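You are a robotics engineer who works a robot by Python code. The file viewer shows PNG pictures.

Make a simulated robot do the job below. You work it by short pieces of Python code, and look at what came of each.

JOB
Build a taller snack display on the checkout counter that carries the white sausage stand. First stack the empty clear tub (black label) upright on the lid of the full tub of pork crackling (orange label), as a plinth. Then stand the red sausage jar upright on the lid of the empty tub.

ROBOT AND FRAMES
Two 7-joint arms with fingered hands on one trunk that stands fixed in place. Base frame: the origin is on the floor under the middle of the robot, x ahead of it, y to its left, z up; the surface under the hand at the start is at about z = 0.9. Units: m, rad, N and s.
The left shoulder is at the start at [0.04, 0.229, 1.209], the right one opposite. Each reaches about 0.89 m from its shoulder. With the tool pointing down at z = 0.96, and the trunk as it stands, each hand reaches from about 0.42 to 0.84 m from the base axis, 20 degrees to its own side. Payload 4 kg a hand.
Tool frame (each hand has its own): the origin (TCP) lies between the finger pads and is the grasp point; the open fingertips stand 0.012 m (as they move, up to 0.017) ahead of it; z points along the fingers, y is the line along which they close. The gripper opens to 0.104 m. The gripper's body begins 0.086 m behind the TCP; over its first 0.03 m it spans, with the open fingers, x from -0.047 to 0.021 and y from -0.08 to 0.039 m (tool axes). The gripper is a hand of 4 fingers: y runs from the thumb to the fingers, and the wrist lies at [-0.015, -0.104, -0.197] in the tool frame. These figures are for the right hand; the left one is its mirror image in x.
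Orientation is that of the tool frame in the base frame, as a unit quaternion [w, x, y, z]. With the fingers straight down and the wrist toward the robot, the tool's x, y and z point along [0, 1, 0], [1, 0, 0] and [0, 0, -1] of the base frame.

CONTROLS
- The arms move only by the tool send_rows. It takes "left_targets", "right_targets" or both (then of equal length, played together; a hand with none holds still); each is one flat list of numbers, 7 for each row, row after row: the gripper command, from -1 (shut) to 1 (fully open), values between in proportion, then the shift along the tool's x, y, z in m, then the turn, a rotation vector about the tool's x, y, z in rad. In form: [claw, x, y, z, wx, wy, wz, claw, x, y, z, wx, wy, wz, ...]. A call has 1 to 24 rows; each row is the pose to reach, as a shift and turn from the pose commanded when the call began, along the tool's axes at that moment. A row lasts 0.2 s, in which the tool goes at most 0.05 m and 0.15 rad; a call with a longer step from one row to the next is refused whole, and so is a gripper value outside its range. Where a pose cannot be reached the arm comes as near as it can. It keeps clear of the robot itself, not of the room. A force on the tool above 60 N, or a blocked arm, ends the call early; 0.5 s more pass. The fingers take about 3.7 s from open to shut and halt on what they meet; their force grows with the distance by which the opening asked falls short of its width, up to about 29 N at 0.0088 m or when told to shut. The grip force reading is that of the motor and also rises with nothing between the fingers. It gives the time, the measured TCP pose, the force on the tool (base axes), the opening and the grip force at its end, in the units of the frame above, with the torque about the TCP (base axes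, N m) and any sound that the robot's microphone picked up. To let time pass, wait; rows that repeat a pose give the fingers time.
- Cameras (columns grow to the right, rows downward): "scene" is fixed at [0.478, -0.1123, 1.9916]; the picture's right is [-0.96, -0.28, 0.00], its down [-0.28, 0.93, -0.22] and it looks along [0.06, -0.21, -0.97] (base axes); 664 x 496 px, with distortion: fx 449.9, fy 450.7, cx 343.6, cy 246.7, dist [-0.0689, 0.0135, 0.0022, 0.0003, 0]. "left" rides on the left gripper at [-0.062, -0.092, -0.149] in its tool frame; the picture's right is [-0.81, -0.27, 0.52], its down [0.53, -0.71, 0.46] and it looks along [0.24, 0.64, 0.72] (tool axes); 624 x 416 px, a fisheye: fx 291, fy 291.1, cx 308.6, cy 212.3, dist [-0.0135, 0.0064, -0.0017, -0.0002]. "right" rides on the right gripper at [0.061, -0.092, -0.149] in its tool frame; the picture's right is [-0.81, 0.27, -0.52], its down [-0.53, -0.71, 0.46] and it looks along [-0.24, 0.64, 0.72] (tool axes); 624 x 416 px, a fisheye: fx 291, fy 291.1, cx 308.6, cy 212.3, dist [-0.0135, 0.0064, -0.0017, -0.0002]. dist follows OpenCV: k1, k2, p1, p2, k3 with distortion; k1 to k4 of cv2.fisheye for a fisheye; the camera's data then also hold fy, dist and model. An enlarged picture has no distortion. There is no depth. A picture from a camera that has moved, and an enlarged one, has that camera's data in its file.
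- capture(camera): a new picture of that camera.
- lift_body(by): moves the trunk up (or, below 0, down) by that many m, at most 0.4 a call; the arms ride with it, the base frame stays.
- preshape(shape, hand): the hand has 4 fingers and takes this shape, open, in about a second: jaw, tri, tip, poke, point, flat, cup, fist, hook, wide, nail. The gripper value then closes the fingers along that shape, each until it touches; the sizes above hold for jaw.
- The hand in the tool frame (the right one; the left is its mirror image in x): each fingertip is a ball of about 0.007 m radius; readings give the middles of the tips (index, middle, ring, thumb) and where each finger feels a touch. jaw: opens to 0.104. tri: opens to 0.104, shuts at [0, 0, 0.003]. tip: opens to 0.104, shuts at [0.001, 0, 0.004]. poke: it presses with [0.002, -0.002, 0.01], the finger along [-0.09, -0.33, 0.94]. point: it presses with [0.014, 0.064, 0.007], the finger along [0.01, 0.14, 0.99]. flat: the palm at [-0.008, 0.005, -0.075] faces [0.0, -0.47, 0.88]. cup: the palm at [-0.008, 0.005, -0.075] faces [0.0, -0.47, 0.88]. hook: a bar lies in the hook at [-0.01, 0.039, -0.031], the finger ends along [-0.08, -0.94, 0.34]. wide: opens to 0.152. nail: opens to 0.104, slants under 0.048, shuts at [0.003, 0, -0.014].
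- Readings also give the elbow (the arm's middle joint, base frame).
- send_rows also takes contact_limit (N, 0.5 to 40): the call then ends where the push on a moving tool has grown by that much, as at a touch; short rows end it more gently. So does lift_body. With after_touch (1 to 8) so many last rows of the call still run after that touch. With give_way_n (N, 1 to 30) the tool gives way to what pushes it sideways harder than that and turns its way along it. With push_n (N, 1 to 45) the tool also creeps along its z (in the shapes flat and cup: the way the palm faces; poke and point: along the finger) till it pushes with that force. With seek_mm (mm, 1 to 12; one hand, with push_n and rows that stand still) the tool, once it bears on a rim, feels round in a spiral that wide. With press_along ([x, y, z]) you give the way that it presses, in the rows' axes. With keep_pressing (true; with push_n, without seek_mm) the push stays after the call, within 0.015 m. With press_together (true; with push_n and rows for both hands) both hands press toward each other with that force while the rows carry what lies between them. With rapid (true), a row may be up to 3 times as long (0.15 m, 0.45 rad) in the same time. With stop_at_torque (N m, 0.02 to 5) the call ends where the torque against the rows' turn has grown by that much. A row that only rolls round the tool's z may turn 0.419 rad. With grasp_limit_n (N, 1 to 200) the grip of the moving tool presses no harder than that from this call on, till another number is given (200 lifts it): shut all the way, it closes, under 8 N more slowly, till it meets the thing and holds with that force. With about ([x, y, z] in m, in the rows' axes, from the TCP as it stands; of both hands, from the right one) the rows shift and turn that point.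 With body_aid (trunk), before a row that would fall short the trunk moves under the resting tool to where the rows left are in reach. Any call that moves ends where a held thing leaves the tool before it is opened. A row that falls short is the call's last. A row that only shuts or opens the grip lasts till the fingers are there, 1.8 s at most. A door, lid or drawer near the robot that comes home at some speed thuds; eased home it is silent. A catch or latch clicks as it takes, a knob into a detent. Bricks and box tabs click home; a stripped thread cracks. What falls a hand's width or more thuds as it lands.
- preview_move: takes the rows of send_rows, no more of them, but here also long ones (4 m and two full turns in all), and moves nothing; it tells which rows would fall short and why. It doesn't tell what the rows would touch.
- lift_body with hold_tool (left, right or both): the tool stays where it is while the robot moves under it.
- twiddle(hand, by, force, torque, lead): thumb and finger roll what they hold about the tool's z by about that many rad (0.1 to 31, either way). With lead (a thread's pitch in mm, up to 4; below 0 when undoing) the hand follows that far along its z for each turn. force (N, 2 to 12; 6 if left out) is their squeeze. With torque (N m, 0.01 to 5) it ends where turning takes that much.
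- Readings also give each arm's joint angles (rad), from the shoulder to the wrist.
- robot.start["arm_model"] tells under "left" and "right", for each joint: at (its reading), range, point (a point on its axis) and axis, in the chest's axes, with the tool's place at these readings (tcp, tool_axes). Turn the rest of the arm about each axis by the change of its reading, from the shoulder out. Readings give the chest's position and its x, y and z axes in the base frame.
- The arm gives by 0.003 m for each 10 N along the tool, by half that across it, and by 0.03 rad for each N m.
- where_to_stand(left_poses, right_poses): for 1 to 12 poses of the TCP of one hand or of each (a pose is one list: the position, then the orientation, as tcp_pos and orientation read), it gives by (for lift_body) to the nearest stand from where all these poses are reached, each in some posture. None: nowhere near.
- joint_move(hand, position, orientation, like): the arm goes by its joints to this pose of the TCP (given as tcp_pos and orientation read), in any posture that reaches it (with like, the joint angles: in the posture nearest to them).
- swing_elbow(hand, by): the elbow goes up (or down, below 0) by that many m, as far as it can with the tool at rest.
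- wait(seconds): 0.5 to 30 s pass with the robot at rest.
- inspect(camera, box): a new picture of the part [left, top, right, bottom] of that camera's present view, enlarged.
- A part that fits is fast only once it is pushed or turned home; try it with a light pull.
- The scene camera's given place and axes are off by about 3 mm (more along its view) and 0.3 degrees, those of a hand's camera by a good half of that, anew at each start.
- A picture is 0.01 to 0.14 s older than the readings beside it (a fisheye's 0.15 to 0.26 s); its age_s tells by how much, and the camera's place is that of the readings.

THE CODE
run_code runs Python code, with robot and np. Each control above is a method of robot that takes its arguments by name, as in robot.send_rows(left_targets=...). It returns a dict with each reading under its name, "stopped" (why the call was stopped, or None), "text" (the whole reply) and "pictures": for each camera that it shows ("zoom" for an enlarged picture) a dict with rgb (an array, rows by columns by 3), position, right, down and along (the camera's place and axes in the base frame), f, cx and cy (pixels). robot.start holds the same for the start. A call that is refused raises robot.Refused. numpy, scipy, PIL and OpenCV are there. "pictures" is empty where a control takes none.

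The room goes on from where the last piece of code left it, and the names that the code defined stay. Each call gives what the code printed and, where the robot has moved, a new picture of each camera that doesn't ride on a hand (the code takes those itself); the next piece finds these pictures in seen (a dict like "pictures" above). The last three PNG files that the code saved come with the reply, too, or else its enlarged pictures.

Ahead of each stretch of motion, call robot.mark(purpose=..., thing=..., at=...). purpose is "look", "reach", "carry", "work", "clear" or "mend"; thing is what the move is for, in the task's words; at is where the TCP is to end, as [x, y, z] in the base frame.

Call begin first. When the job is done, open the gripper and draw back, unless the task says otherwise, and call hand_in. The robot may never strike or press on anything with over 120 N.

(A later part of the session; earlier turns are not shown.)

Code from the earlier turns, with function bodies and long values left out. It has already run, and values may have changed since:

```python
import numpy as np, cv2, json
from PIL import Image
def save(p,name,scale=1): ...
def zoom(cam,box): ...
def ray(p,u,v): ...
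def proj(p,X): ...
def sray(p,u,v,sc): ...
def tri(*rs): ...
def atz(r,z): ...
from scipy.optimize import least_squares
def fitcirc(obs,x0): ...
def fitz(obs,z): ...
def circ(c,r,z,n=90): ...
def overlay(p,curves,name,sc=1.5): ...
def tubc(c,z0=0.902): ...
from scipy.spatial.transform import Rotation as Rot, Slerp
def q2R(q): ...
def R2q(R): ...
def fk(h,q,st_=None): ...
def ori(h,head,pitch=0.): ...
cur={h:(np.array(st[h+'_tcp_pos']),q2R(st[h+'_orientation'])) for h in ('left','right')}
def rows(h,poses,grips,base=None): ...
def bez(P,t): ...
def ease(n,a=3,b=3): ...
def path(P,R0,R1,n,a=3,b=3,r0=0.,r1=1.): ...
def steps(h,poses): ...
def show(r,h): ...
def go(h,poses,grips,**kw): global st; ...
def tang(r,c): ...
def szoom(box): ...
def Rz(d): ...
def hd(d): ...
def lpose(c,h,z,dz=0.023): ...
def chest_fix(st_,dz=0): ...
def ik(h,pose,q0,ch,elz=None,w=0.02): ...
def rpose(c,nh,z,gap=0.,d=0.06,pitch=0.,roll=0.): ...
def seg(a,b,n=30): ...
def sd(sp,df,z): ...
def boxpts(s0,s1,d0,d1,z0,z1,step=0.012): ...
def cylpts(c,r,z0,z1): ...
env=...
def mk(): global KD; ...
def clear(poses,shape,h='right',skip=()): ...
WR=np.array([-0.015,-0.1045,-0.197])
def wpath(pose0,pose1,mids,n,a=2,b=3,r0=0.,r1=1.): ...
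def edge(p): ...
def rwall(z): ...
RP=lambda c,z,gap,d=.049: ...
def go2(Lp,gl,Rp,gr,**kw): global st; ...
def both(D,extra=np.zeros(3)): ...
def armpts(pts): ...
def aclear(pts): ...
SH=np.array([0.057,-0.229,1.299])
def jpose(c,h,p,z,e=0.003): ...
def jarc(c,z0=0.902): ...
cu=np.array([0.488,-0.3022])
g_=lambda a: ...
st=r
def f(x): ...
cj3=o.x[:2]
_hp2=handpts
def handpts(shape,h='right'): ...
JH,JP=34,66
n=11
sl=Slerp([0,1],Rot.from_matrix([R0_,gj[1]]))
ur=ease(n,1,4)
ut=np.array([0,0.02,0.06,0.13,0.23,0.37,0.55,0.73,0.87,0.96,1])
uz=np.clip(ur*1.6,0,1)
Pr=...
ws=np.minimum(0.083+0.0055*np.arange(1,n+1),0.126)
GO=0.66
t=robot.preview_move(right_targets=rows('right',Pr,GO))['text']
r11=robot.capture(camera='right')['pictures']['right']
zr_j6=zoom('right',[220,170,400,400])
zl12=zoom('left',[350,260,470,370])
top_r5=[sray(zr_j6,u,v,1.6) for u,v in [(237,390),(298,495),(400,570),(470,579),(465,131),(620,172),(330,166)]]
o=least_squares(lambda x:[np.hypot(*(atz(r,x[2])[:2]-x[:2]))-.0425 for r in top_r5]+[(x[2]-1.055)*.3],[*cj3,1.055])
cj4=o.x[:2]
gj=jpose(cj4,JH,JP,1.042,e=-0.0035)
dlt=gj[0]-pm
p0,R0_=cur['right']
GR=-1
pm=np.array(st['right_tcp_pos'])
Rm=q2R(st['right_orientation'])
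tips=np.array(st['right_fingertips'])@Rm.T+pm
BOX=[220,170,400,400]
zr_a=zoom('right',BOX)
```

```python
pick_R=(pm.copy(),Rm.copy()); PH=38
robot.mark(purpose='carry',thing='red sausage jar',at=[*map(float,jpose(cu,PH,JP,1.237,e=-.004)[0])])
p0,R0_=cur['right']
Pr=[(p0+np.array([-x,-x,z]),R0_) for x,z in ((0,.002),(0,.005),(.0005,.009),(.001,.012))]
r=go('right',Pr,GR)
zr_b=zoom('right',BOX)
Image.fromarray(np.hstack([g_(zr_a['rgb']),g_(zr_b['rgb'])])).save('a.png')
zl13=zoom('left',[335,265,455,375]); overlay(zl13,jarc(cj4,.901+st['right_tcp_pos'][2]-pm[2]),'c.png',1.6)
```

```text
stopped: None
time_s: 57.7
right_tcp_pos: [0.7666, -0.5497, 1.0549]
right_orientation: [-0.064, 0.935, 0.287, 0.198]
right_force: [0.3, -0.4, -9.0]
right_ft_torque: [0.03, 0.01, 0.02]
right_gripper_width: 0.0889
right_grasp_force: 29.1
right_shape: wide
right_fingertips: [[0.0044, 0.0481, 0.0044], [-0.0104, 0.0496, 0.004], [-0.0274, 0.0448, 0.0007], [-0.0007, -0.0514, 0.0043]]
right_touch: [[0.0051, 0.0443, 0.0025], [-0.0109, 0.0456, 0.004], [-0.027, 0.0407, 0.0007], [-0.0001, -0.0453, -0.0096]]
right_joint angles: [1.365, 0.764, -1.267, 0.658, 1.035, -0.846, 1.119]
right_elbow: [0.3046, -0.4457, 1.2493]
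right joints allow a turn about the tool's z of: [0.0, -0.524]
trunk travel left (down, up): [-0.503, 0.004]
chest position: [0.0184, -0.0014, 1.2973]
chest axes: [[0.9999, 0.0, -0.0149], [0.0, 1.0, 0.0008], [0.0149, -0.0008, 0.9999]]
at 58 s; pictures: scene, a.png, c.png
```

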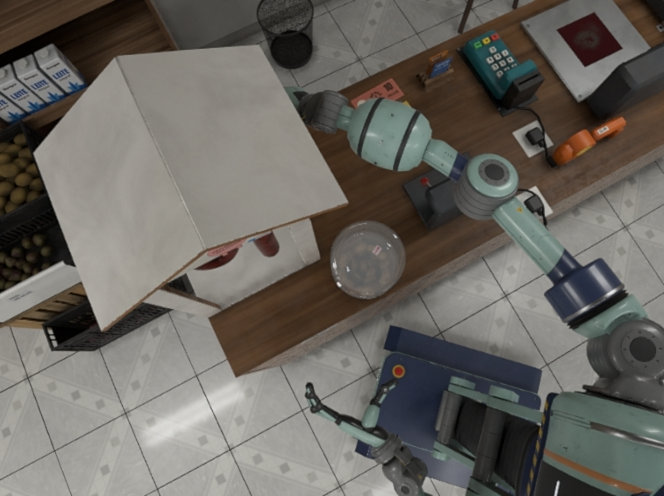

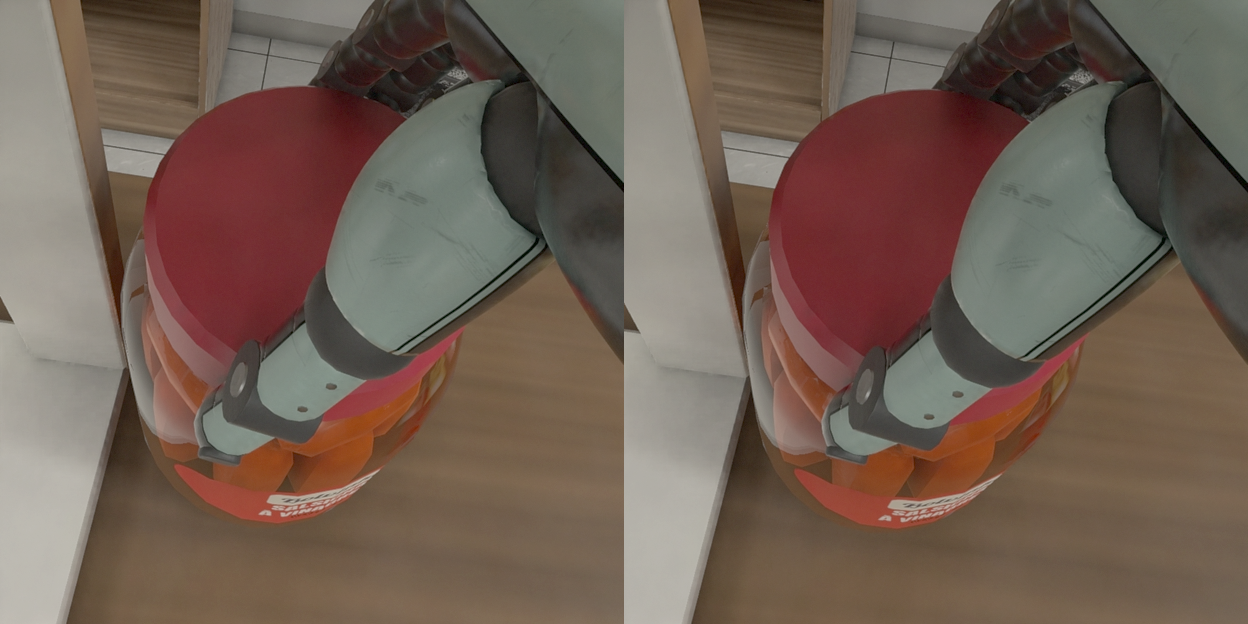

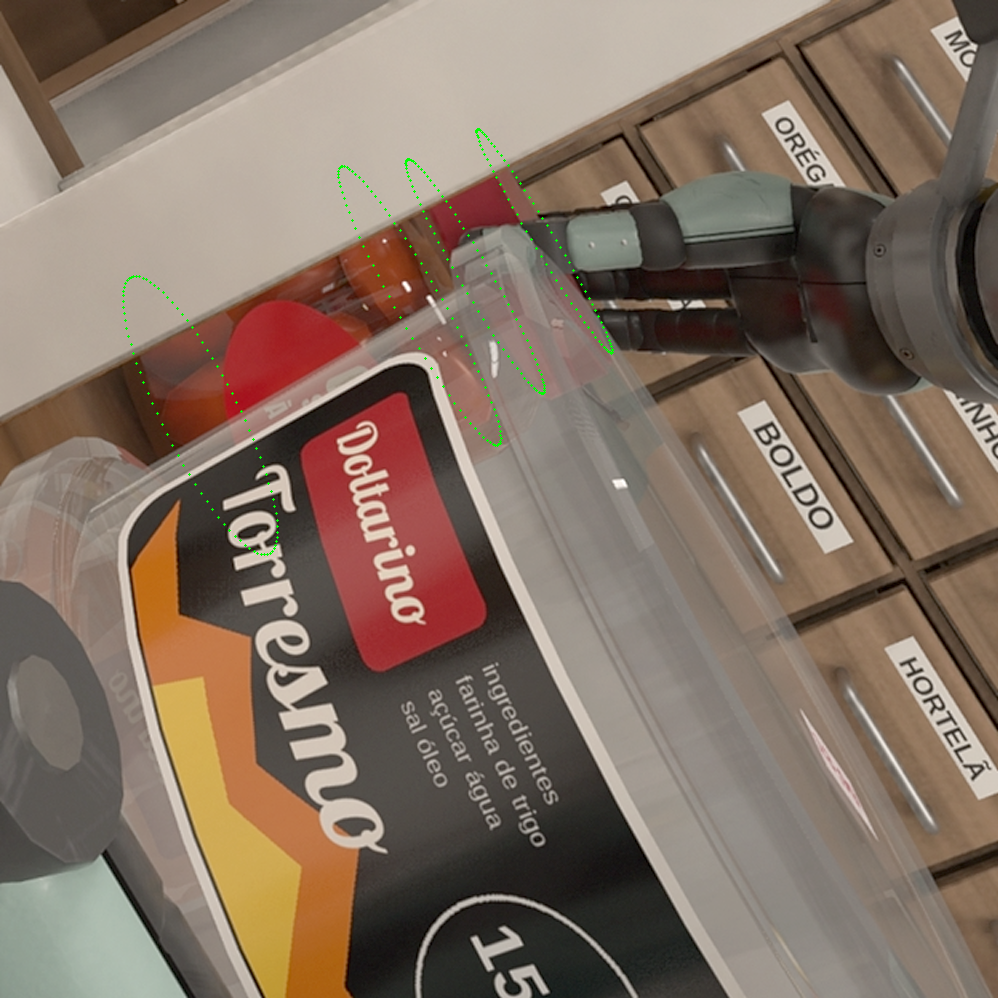

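```python
p0,R0_=cur['right']
B=sd(0.06,1.13,1.075)
Pr=path([p0,sd(0.17,1.31,1.062),sd(0.08,1.24,1.06),B],R0_,R0_,12,3,2)
print(steps('right',Pr),clear(Pr,0.088,skip=('jar',)))
t=robot.preview_move(right_targets=rows('right',Pr,GR))['text']; print(t)
if t.startswith('every'):
    r=go('right',Pr,GR)
    zr_c=zoom('right',BOX)
    Image.fromarray(np.hstack([g_(zr_b['rgb']),g_(zr_c['rgb'])])).save('a.png')
    zs20=szoom([300,90,440,195]); save(zs20,'b.png',1.5)
    print(aclear(fk('right',st['right_joint angles'],chest_fix(st))[2]))
```

```text
(np.float64(0.019258967892374614), 0.0) {'roof': (0.034, 2), 'postRB': (0.057, 0)}
every row is in reach
right fingertips at the last pose, as now bent (base frame): [[0.628, -0.571, 1.074], [0.617, -0.581, 1.067], [0.6, -0.586, 1.064], [0.568, -0.492, 1.071]]
stopped: None
time_s: 61.1
right_tcp_pos: [0.5955, -0.5344, 1.0756]
right_orientation: [-0.062, 0.936, 0.285, 0.198]
right_force: [-0.4, -0.6, -9.6]
right_ft_torque: [0.02, -0.04, 0.0]
right_gripper_width: 0.0896
right_grasp_force: 29.0
right_shape: wide
right_fingertips: [[0.0064, 0.0481, 0.0054], [-0.0104, 0.0496, 0.004], [-0.0272, 0.0444, 0.0016], [-0.001, -0.0512, 0.0039]]
right_touch: [[0.0061, 0.0439, 0.0006], [-0.0109, 0.046, 0.0049], [-0.0273, 0.0396, 0.0009], [0.0011, -0.0461, -0.0104]]
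right_joint angles: [1.262, 1.382, -1.328, 1.682, 0.901, -1.007, 1.614]
right_elbow: [0.1306, -0.5591, 1.2802]
right joints allow a turn about the tool's z of: [1.92, -0.698]
trunk travel left (down, up): [-0.503, 0.004]
chest position: [0.018, -0.0001, 1.2964]
chest axes: [[0.9999, 0.0, -0.0144], [0.0, 1.0, 0.0008], [0.0144, -0.0008, 0.9999]]
('roof', 0.125)
at 61 s; pictures: scene, a.png, b.png
```

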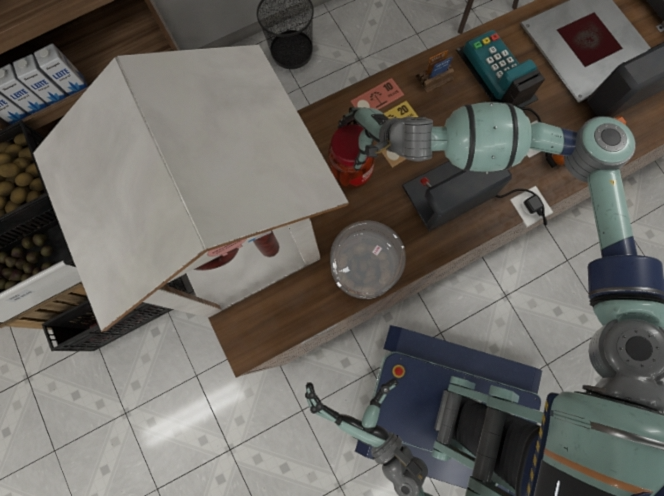

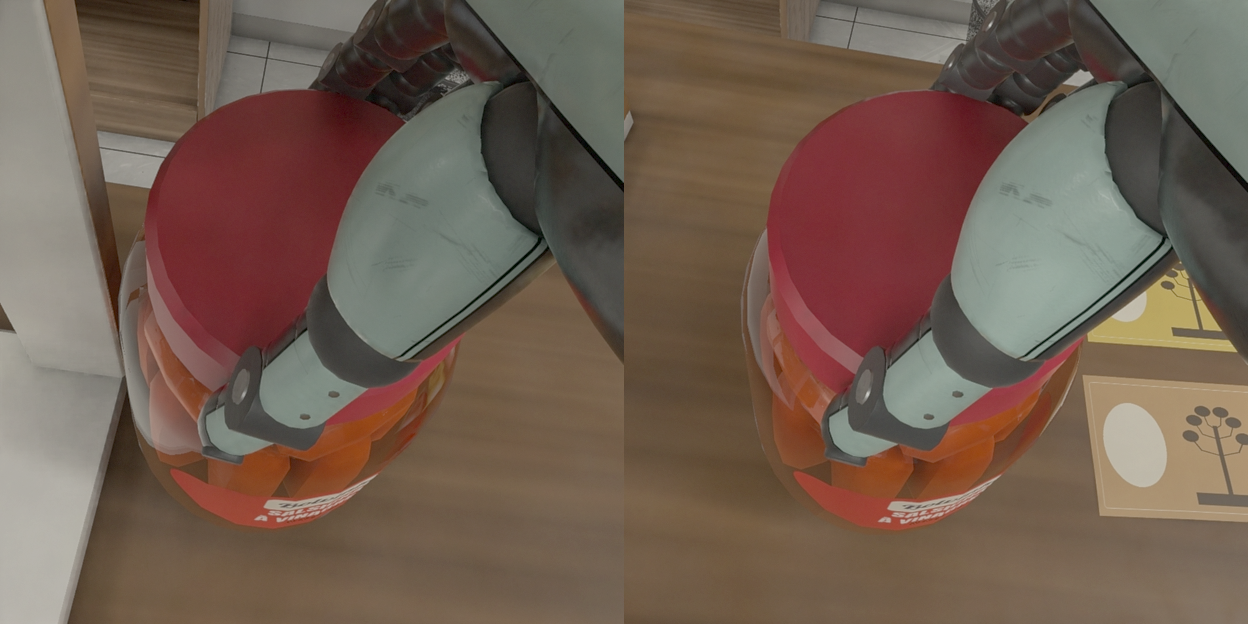

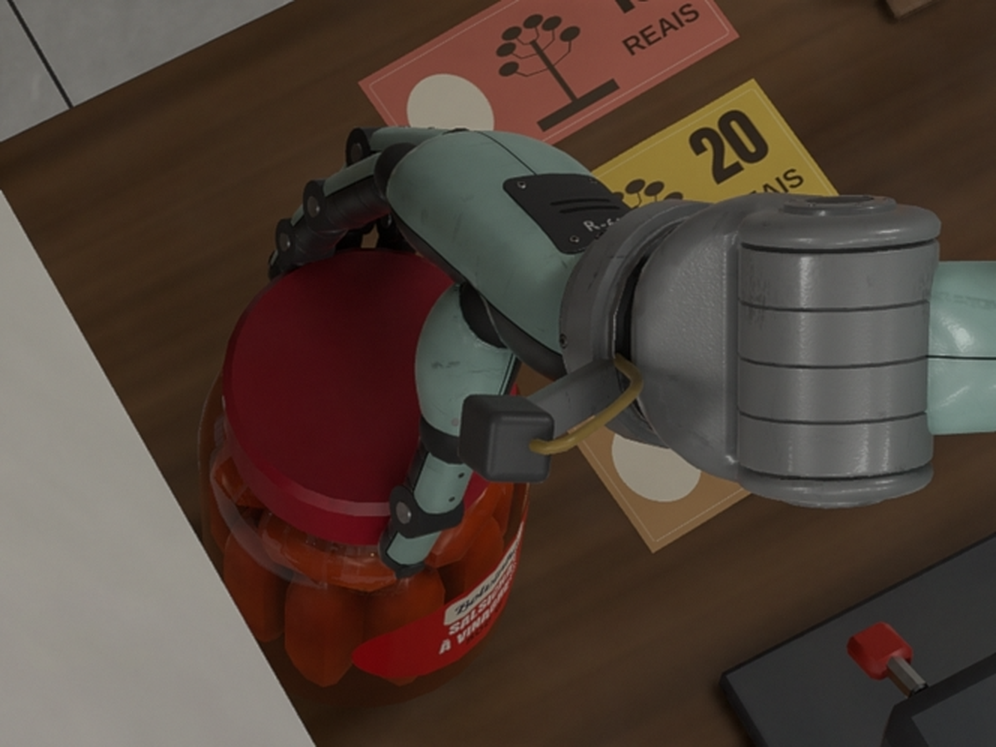

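```python
joff=pick_R[1].T@(np.array([*cj4,0.899])-pick_R[0]); print('jar bottom in tool',joff)
def jclear(poses):
    out={}
    for i,(p,R) in enumerate(poses):
        b=p+R@joff; X=np.vstack([cylpts(b,.0545,b[2],b[2]+.11),circ(b,.025,b[2]),cylpts(b,.0453,b[2]+.124,b[2]+.154)])
        for k,t in KD.items():
            if k=='jar': continue
            d=t.query(X)[0].min()
            if d<0.06 and (k not in out or d<out[k][0]): out[k]=(round(float(d),3),i)
    return out
p0,R0_=cur['right']; PH=34
C=sd(0.085,0.82,1.259)
Pr=path([p0,sd(0.045,1.09,1.17),sd(0.03,1.08,1.275),sd(0.035,0.92,1.268),C],R0_,R0_,17,2,3)
fin=jpose(cu+[-.002,-.001],PH,JP,1.255,e=-.004)
Pf=path([C,sd(0.125,0.785,1.257),fin[0]],R0_,fin[1],8,2,3)
print(steps('right',Pr),clear(Pr,0.088,skip=('jar',)),jclear(Pr),min(np.linalg.norm(p+R@WR-SH) for p,R in Pr+Pf))
print(clear(Pf,0.088,skip=('jar',)),jclear(Pf))
t=robot.preview_move(right_targets=rows('right',Pr+Pf[1::2]+[(fin[0]-[0,0,.016],fin[1])],GR))['text']; print(t)
jc=jclear(Pr)
if t.startswith('every') and min(v[0] for v in jc.values())>0.014:
    r=go('right',Pr,GR)
    zr_d_=zoom('right',BOX)
    Image.fromarray(np.hstack([g_(zr_c['rgb']),g_(zr_d_['rgb'])])).save('a.png')
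    zs21=szoom([300,150,500,300]); save(zs21,'b.png',1.7)
    pm=np.array(st['right_tcp_pos']);Rm=q2R(st['right_orientation']); b=pm+Rm@joff; print(b)
    l9=robot.capture(camera='left')['pictures']['left']; overlay(l9,jarc(b,b[2]),'c.png',2)
```

```text
jar bottom in tool [-0.0625 -0.0004  0.1304]
(np.float64(0.02319484996566795), 0.0) {'roof': (0.069, 1)} {'counter': (0.035, 0), 'empty': (0.019, 16), 'roof': (0.057, 16)} 0.30675985512727666
{'roof': (0.022, 7)} {'roof': (0.029, 7), 'empty': (0.015, 7)}
every row is in reach
right fingertips at the last pose, as now bent (base frame): [[0.523, -0.336, 1.237], [0.511, -0.346, 1.231], [0.494, -0.351, 1.226], [0.462, -0.256, 1.234]]
stopped: None
time_s: 65.1
right_tcp_pos: [0.4536, -0.3653, 1.2605]
right_orientation: [-0.061, 0.936, 0.285, 0.198]
right_force: [0.7, -0.3, -8.7]
right_ft_torque: [0.0, -0.02, 0.0]
right_gripper_width: 0.0901
right_grasp_force: 29.2
right_shape: wide
right_fingertips: [[0.0042, 0.048, 0.0033], [-0.0114, 0.0508, 0.0051], [-0.0272, 0.0444, 0.0016], [-0.001, -0.0512, 0.0039]]
right_touch: [[0.0047, 0.044, 0.0004], [-0.0109, 0.0448, 0.0046], [-0.0263, 0.0401, 0.0016], [0.001, -0.046, -0.0101]]
right_joint angles: [1.628, 1.407, -1.093, 2.356, 1.187, -1.784, 1.915]
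right_elbow: [0.1228, -0.5669, 1.3169]
right joints allow a turn about the tool's z of: [1.222, -4.538]
trunk travel left (down, up): [-0.503, 0.004]
chest position: [0.0177, 0.0002, 1.2968]
chest axes: [[0.9999, 0.0, -0.0141], [0.0, 1.0, 0.0006], [0.0141, -0.0006, 0.9999]]
[ 0.4497 -0.3672  1.116 ]
at 65 s; pictures: scene, a.png, b.png, c.png
```

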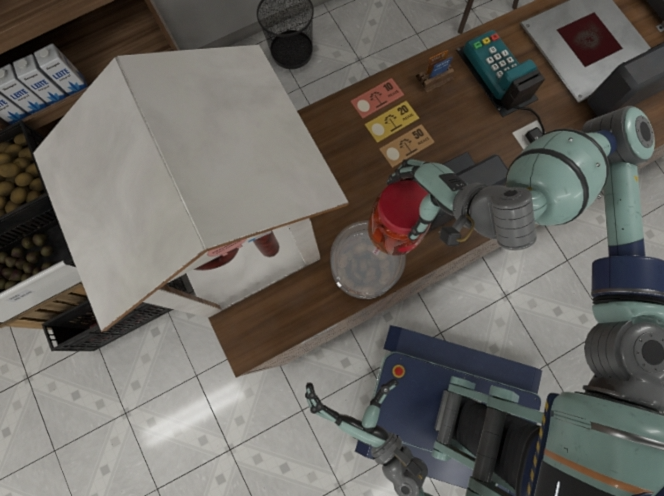

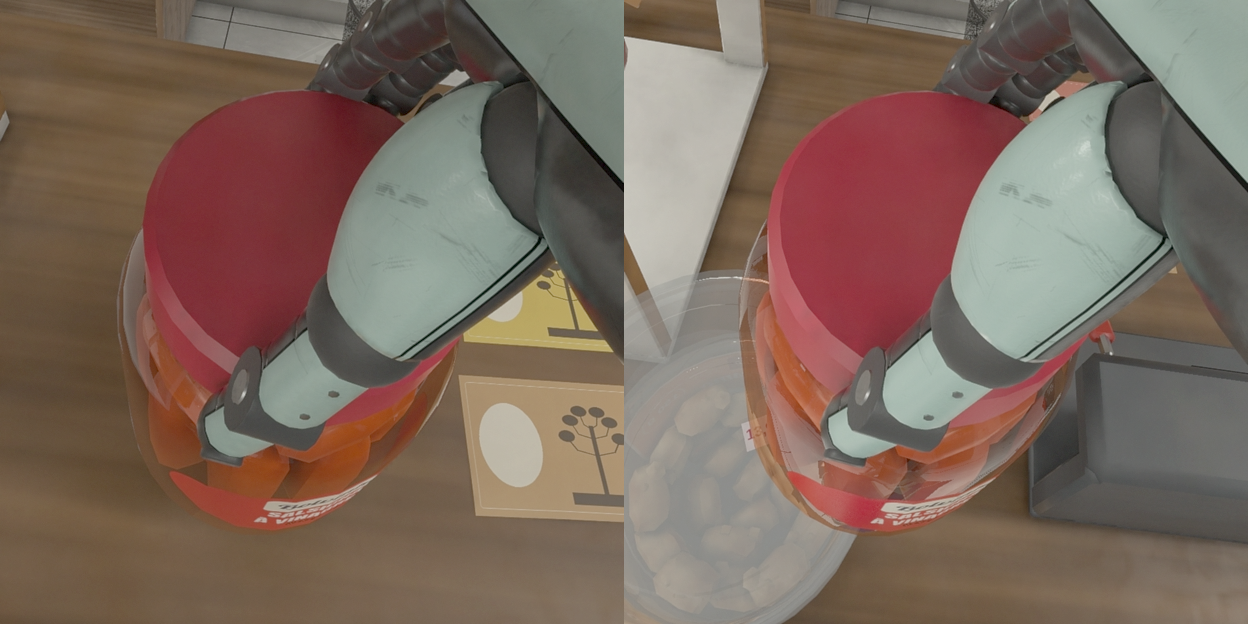

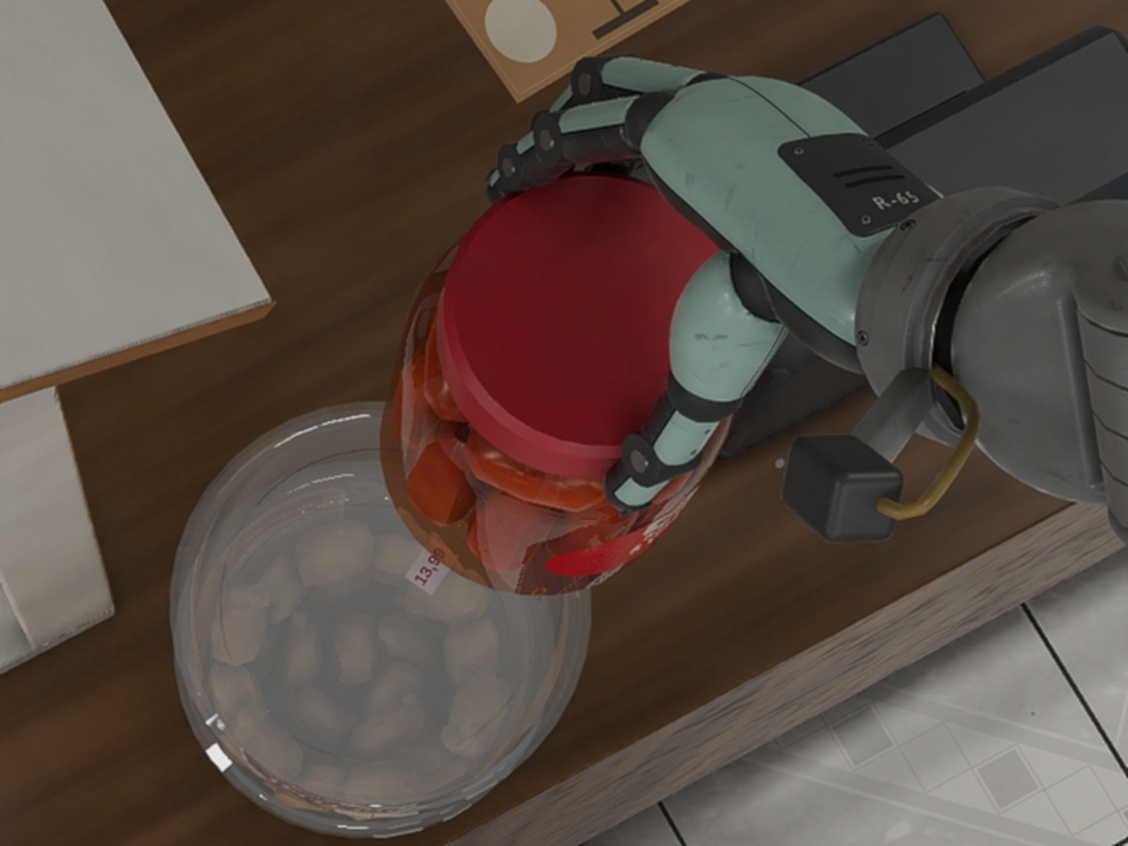

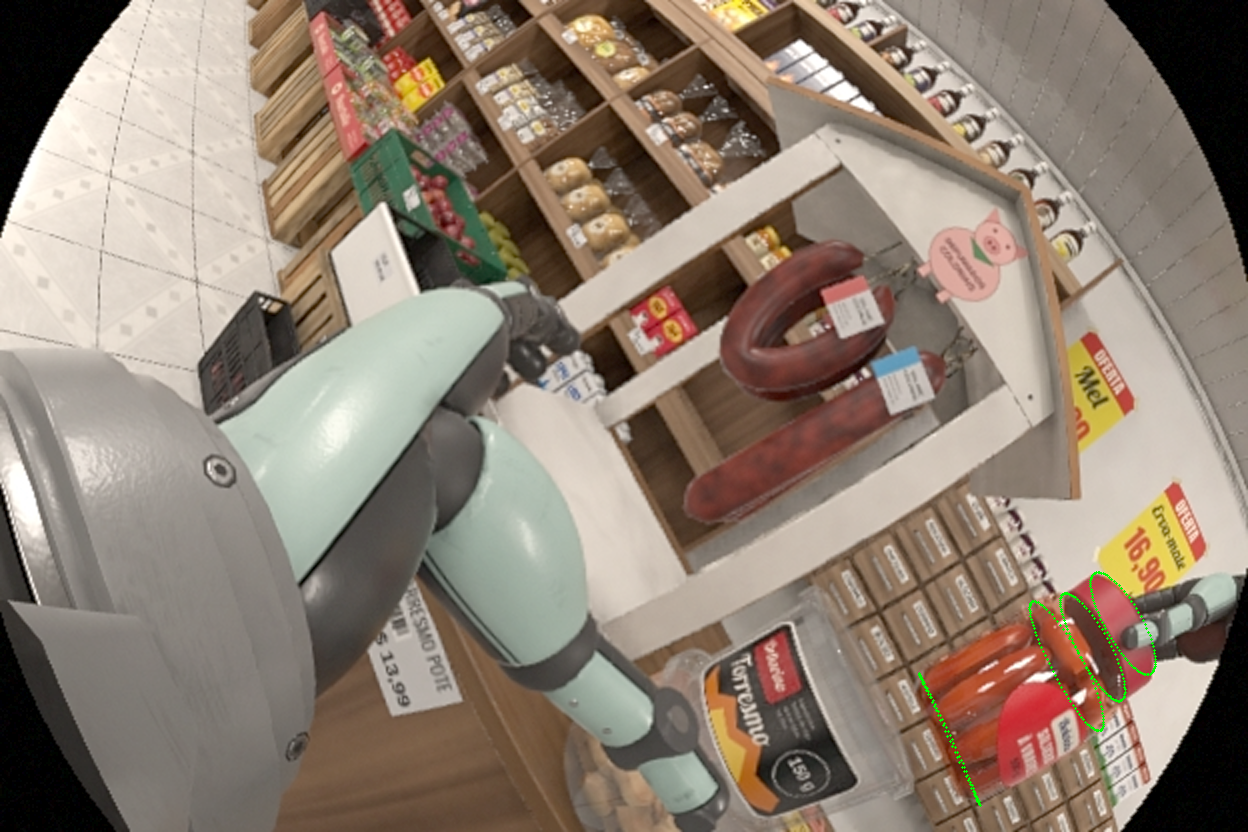

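```python
p0,R0_=cur['right']
tb=np.array([*(cu+[-.001,-.0005]),1.107]); dlt=tb-b; print(dlt)
Pf=path([p0,p0+[dlt[0]*.3,dlt[1]*.65,-.002],p0+dlt+[0,0,.004],p0+dlt],R0_,R0_,8,1,3)
print(steps('right',Pf),clear(Pf,0.088,skip=('jar',)),jclear(Pf))
t=robot.preview_move(right_targets=rows('right',Pf,GR))['text']; print(t)
if t.startswith('every'):
    r=go('right',Pf,GR)
    pm=np.array(st['right_tcp_pos']);Rm=q2R(st['right_orientation']); b=pm+Rm@joff; print(b)
    zs22=szoom([300,180,460,300]); overlay(zs22,jarc(cu,b[2]),'b.png',1.7)
    zl14=zoom('left',[385,235,590,416]); overlay(zl14,jarc(cu,b[2]),'c.png',1.6)
```

```text
[ 0.0373  0.0645 -0.009 ]
(np.float64(0.012771218807254079), 0.0) {'roof': (0.024, 7)} {'roof': (0.031, 6), 'empty': (0.01, 7)}
every row is in reach
right fingertips at the last pose, as now bent (base frame): [[0.522, -0.338, 1.248], [0.512, -0.348, 1.241], [0.495, -0.353, 1.237], [0.462, -0.258, 1.245]]
stopped: None
time_s: 67.1
right_tcp_pos: [0.4913, -0.3014, 1.251]
right_orientation: [-0.061, 0.936, 0.285, 0.198]
right_force: [-0.9, 0.1, -10.0]
right_ft_torque: [0.0, -0.02, -0.01]
right_gripper_width: 0.0902
right_grasp_force: 28.8
right_shape: wide
right_fingertips: [[0.0059, 0.0481, 0.0047], [-0.0114, 0.0508, 0.0051], [-0.0272, 0.0444, 0.0016], [-0.0017, -0.0517, 0.0034]]
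right_touch: [[0.0064, 0.044, -0.0004], [-0.0098, 0.0448, 0.0053], [-0.0266, 0.0396, 0.0026], [0.0002, -0.0458, -0.0098]]
right_joint angles: [1.604, 1.154, -1.129, 2.304, 1.1, -1.892, 2.061]
right_elbow: [0.2033, -0.5301, 1.3188]
right joints allow a turn about the tool's z of: [1.047, -4.712]
trunk travel left (down, up): [-0.503, 0.004]
chest position: [0.0179, 0.0003, 1.2968]
chest axes: [[0.9999, 0.0, -0.0143], [0.0, 1.0, 0.0005], [0.0143, -0.0005, 0.9999]]
[ 0.4874 -0.3033  1.1065]
at 67 s; pictures: scene, b.png, c.png
```

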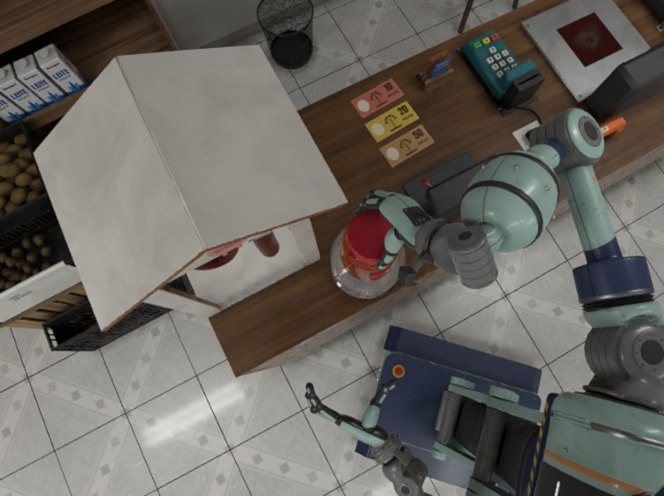

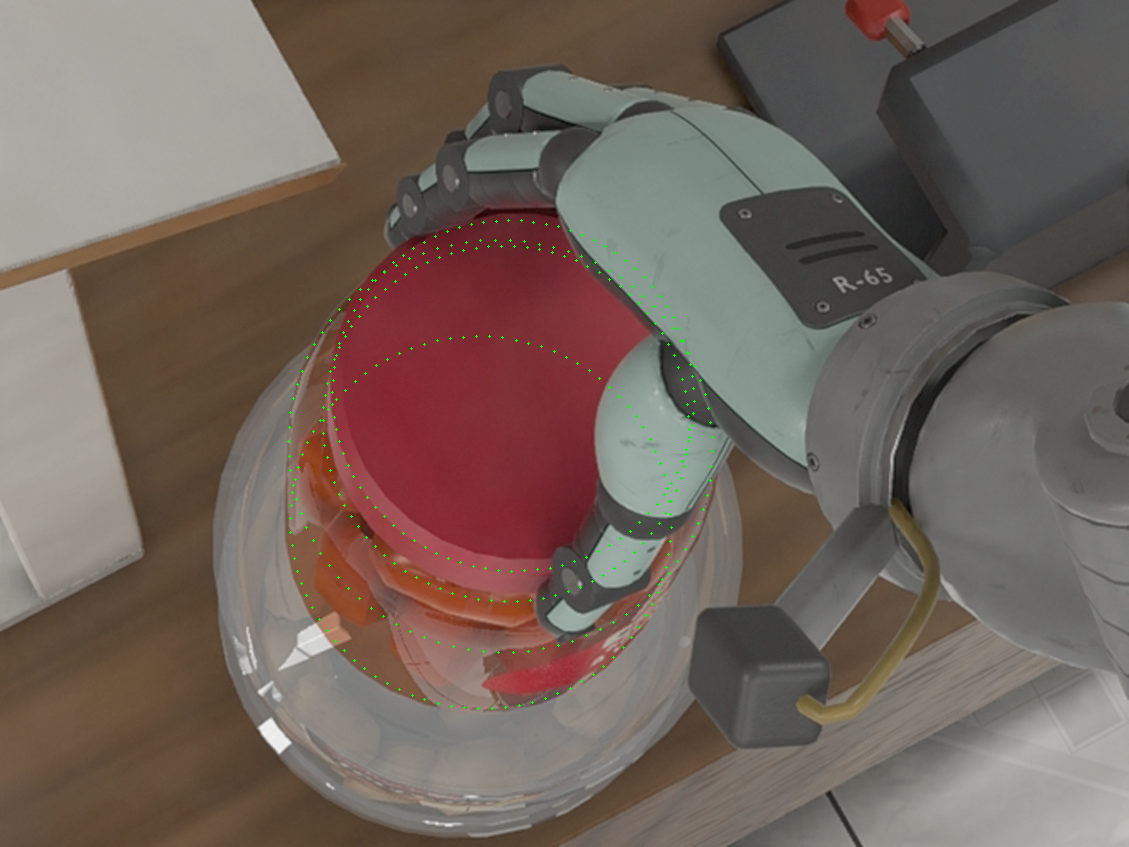

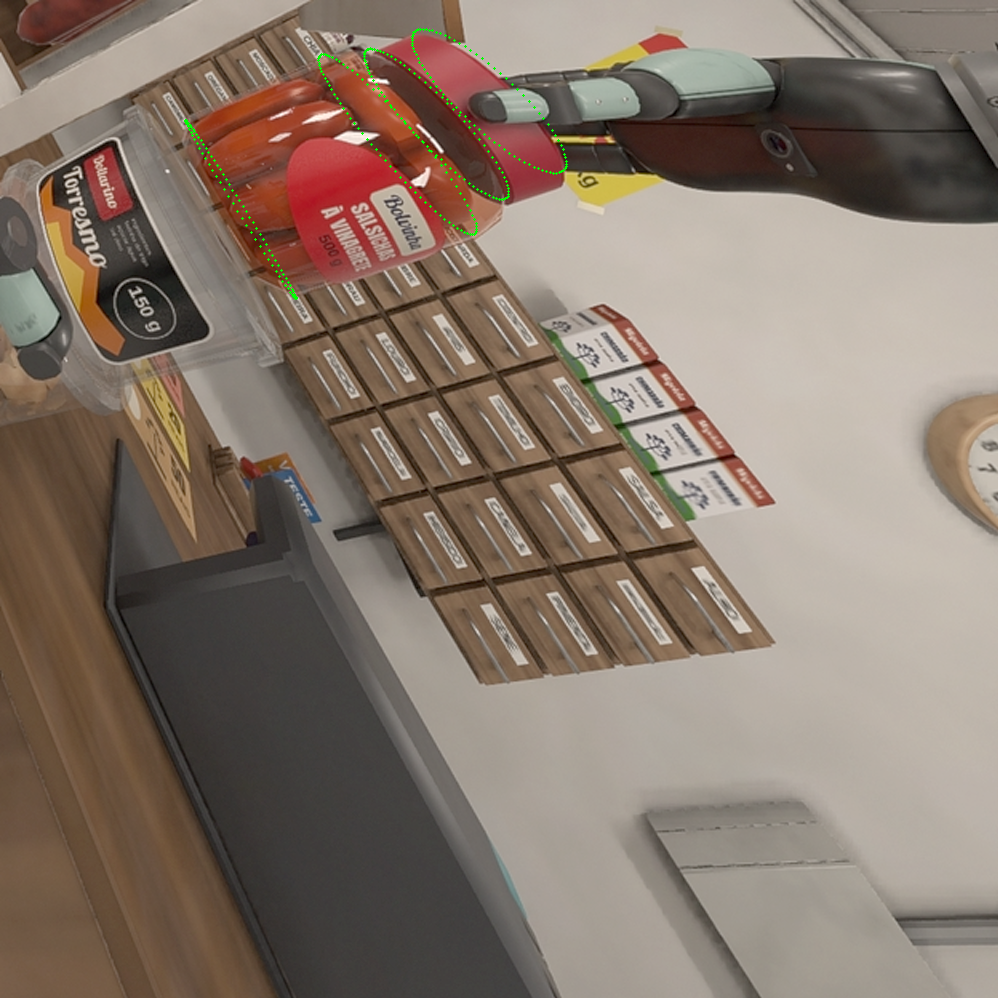

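```python
p0,R0_=cur['right']
Pd=[(p0-[0,0,z],R0_) for z in (.003,.006,.008,.0095,.011,.012,.013,.014,.015,.016,.017,.018)]
r=go('right',Pd,GR,contact_limit=7)
pm=np.array(st['right_tcp_pos']);Rm=q2R(st['right_orientation']); b=pm+Rm@joff; print(b)
zs23=szoom([300,180,460,300]); overlay(zs23,jarc(cu,b[2])+[circ(cu,.0765,1.09)],'b.png',1.7)
zl15=zoom('left',[385,280,530,400]); overlay(zl15,[],'c.png',1.6)
```

```text
stopped: stopped in row 9 (right hand): the force on the tool changed by as much as was asked; the commanded pose now lies on the row's line, as far along as the tool got
time_s: 69.4
right_tcp_pos: [0.4917, -0.3016, 1.2398]
right_orientation: [-0.056, 0.935, 0.288, 0.198]
right_force: [-0.4, 1.2, -4.6]
right_ft_torque: [-0.08, -0.06, 0.02]
right_gripper_width: 0.09
right_grasp_force: 28.9
right_shape: wide
right_fingertips: [[0.0059, 0.0481, 0.0047], [-0.0114, 0.0508, 0.0051], [-0.0272, 0.0444, 0.0016], [-0.0002, -0.0521, 0.0036]]
right_touch: [[0.0059, 0.0437, 0.0005], [-0.0098, 0.0452, 0.0045], [-0.0267, 0.0401, 0.0008], [0.0011, -0.0465, -0.0105]]
right_joint angles: [1.581, 1.161, -1.14, 2.32, 1.073, -1.881, 2.066]
right_elbow: [0.204, -0.535, 1.3098]
right joints allow a turn about the tool's z of: [1.047, -4.712]
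trunk travel left (down, up): [-0.503, 0.004]
chest position: [0.0181, -0.0008, 1.2982]
chest axes: [[0.9999, 0.0, -0.0141], [0.0, 1.0, 0.0001], [0.0141, -0.0001, 0.9999]]
stopped in row 9 (right hand): the force on the tool changed by as much as was asked; the commanded pose now lies on the row's line, as far along as the tool got
[ 0.4884 -0.305   1.0953]
at 69 s; pictures: scene, b.png, c.png
```

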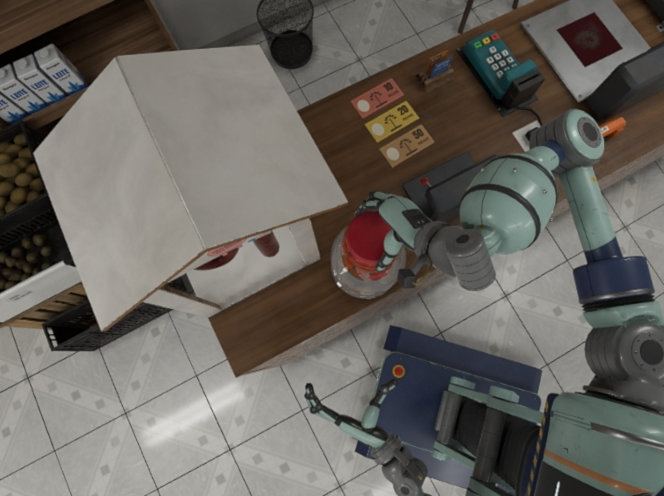

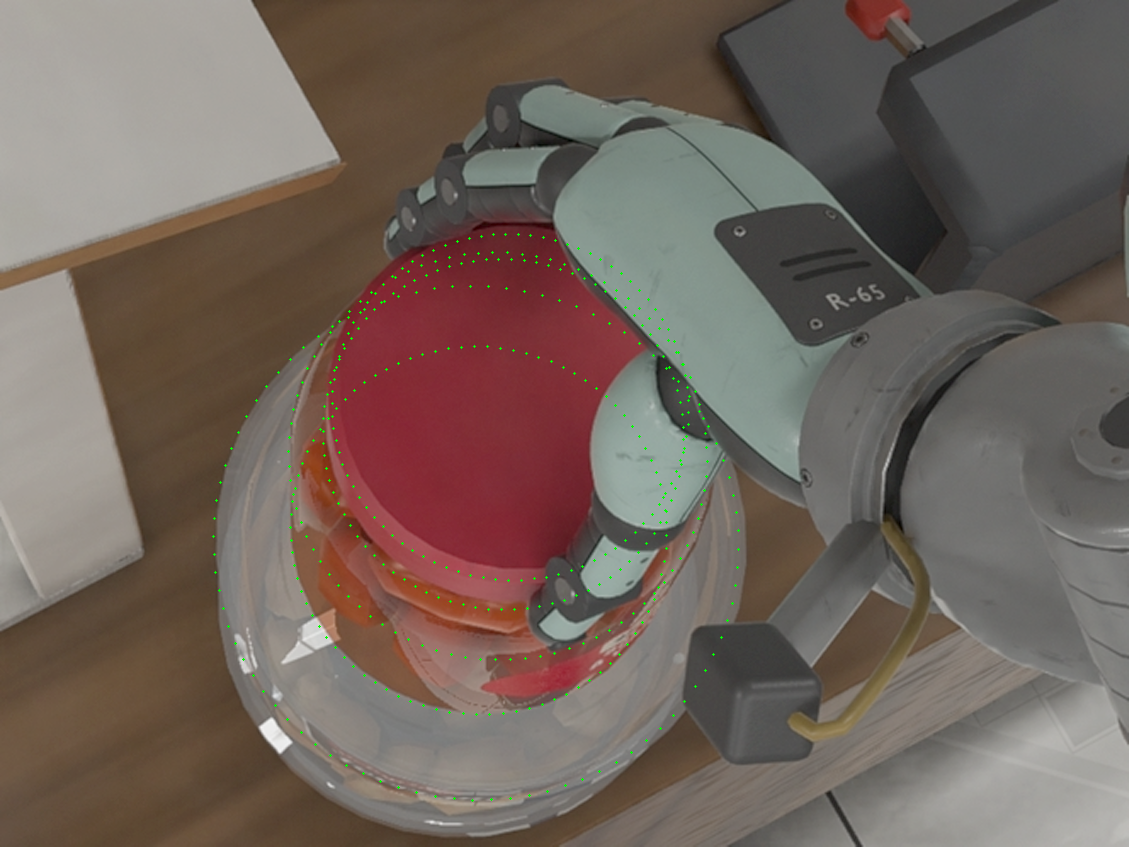

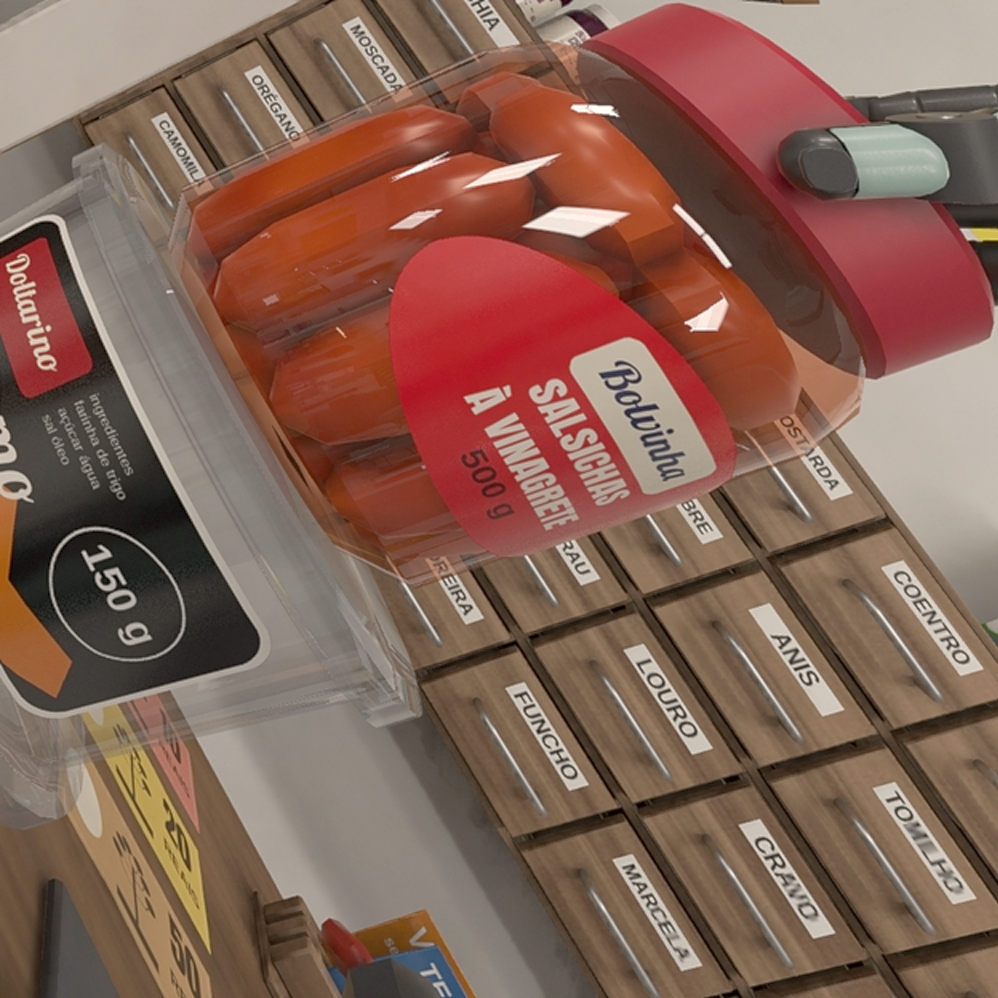

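```python
p0,R0_=cur['right']
endR=np.array([0.40,-0.41,1.30])
robot.mark(purpose='clear',thing='red sausage jar',at=[*map(float,endR)])
pz=p0-[0,0,.0015]; GO=0.5
print(clear([(pz,R0_)],0.114,skip=('jar',)))
r=go('right',[(pz,R0_),(pz,R0_)],[GR,GO])
zs24=szoom([300,180,460,300]); overlay(zs24,jarc(cu,1.095)+[circ(cu,.0765,1.09)],'b.png',1.7)
zl16=zoom('left',[385,280,545,400]); overlay(zl16,[],'c.png',1.6)
print(robot.preview_move(right_targets=[GO,0,0,0,0,0,0])['text'])
```

```text
{'roof': (0.024, 0)}
stopped: None
time_s: 71.8
right_tcp_pos: [0.4912, -0.3013, 1.2373]
right_orientation: [-0.058, 0.936, 0.285, 0.2]
right_force: [0.1, 0.4, -1.1]
right_ft_torque: [-0.02, -0.01, 0.02]
right_gripper_width: 0.1122
right_grasp_force: 0.1
right_shape: wide
right_fingertips: [[0.0057, 0.0611, 0.0021], [-0.0106, 0.0637, -0.0002], [-0.0265, 0.064, -0.0026], [0.0002, -0.0636, -0.0009]]
right_joint angles: [1.571, 1.168, -1.14, 2.321, 1.07, -1.868, 2.072]
right_elbow: [0.2029, -0.5364, 1.3108]
right joints allow a turn about the tool's z of: [1.047, -4.712]
trunk travel left (down, up): [-0.503, 0.004]
chest position: [0.0161, 0.0001, 1.2974]
chest axes: [[0.9999, 0.0, -0.0134], [0.0, 1.0, 0.0001], [0.0134, -0.0001, 0.9999]]
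every row is in reach
right fingertips at the last pose, as now bent (base frame): [[0.53, -0.349, 1.238], [0.518, -0.36, 1.232], [0.505, -0.369, 1.229], [0.455, -0.249, 1.238]]
at 72 s; pictures: scene, b.png, c.png
```

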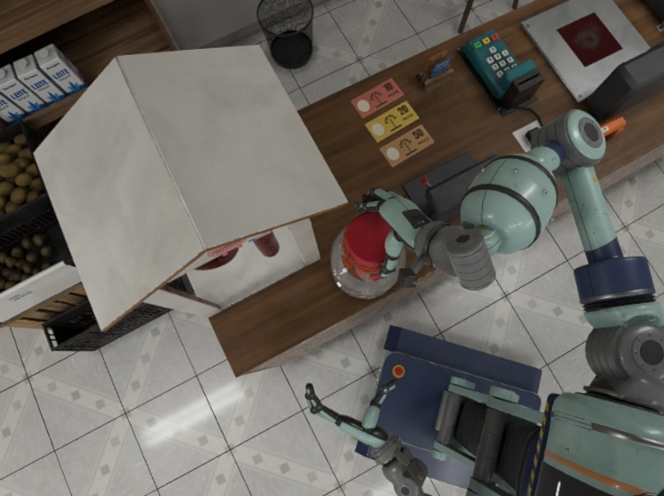

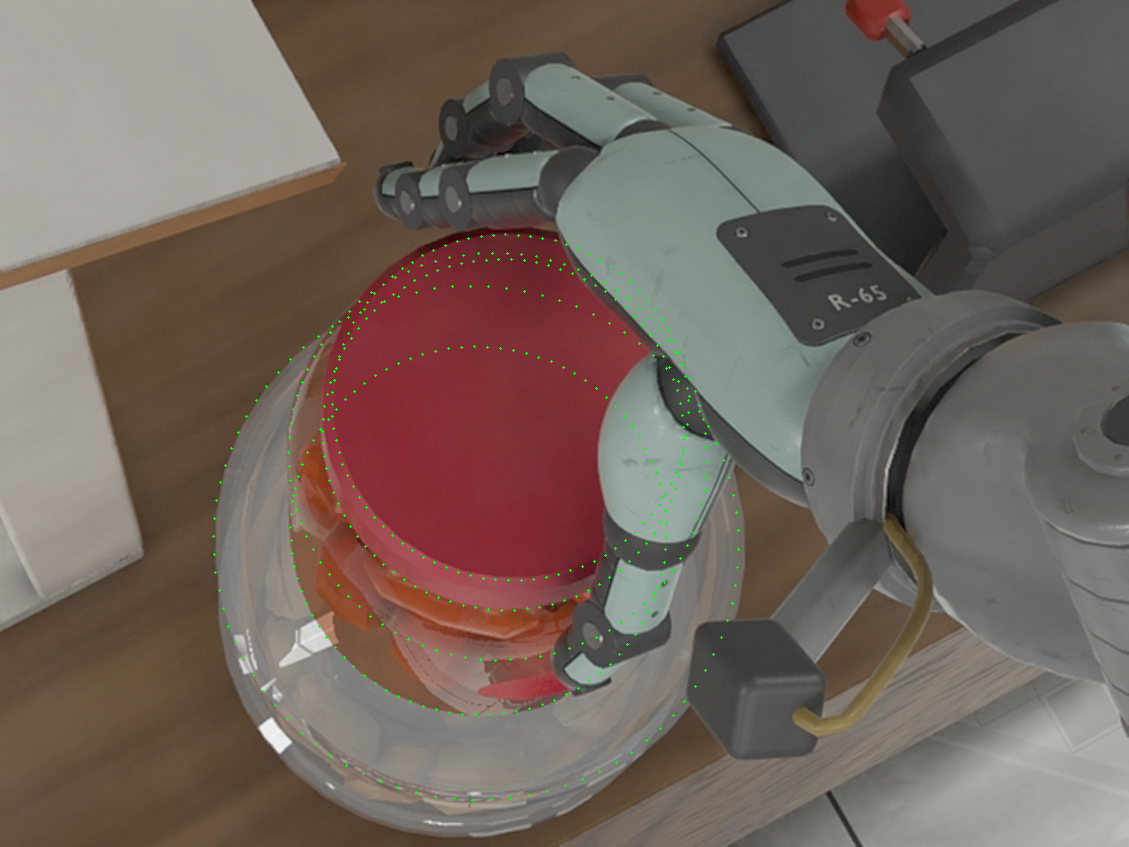

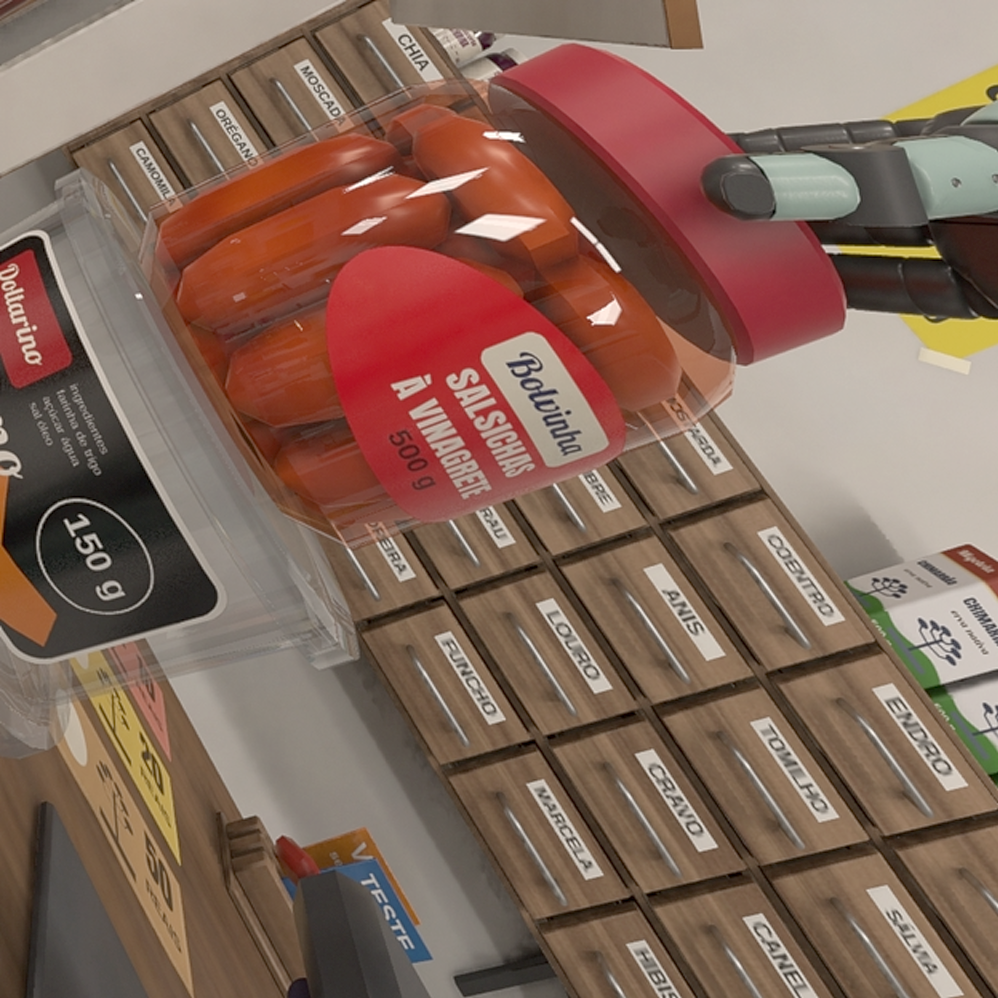

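```python
env['jar']=np.vstack([cylpts(cu,.054,1.095,1.205),cylpts(cu,.05,1.216,1.217),cylpts(cu,.0453,1.22,1.25)]); mk()
p0,R0_=cur['right']; endR=np.array([0.40,-0.42,1.31])
Pc=path([p0,p0-0.025*hd(34)+[0,0,.04],p0-0.07*hd(34)+[0,0,.07],endR],R0_,R0_,11,3,2)
gs=[GO]*4+list(np.linspace(.57,1,7))
print(steps('right',Pc),clear(Pc[:5],0.112),clear(Pc[5:],0.14))
t=robot.preview_move(right_targets=rows('right',Pc,gs))['text']; print(t)
if t.startswith('every'):
    r=go('right',Pc,gs)
```

```text
(np.float64(0.02070367648541789), 7.600158957192558e-17) {'roof': (0.026, 0), 'jar': (0.008, 0)} {'jar': (0.056, 0)}
every row is in reach
right fingertips at the last pose, as now bent (base frame): [[0.437, -0.468, 1.308], [0.426, -0.479, 1.302], [0.412, -0.488, 1.299], [0.362, -0.368, 1.308]]
stopped: None
time_s: 74.5
right_tcp_pos: [0.3974, -0.4205, 1.3069]
right_orientation: [-0.059, 0.936, 0.285, 0.2]
right_force: [0.2, -0.5, -0.3]
right_ft_torque: [-0.01, -0.01, -0.02]
right_gripper_width: 0.1481
right_grasp_force: 0.0
right_shape: wide
right_fingertips: [[0.0064, 0.08, -0.0134], [-0.0109, 0.0807, -0.0112], [-0.0275, 0.0817, -0.0147], [0.0003, -0.082, -0.0126]]
right_joint angles: [1.669, 1.609, -0.932, 2.334, 1.361, -1.791, 1.707]
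right_elbow: [0.0505, -0.5762, 1.3169]
right joints allow a turn about the tool's z of: [0.175, -3.316]
trunk travel left (down, up): [-0.503, 0.004]
chest position: [0.0158, 0.0001, 1.2974]
chest axes: [[0.9999, 0.0, -0.0131], [0.0, 1.0, 0.0001], [0.0131, -0.0001, 0.9999]]
at 74 s; pictures: scene
```

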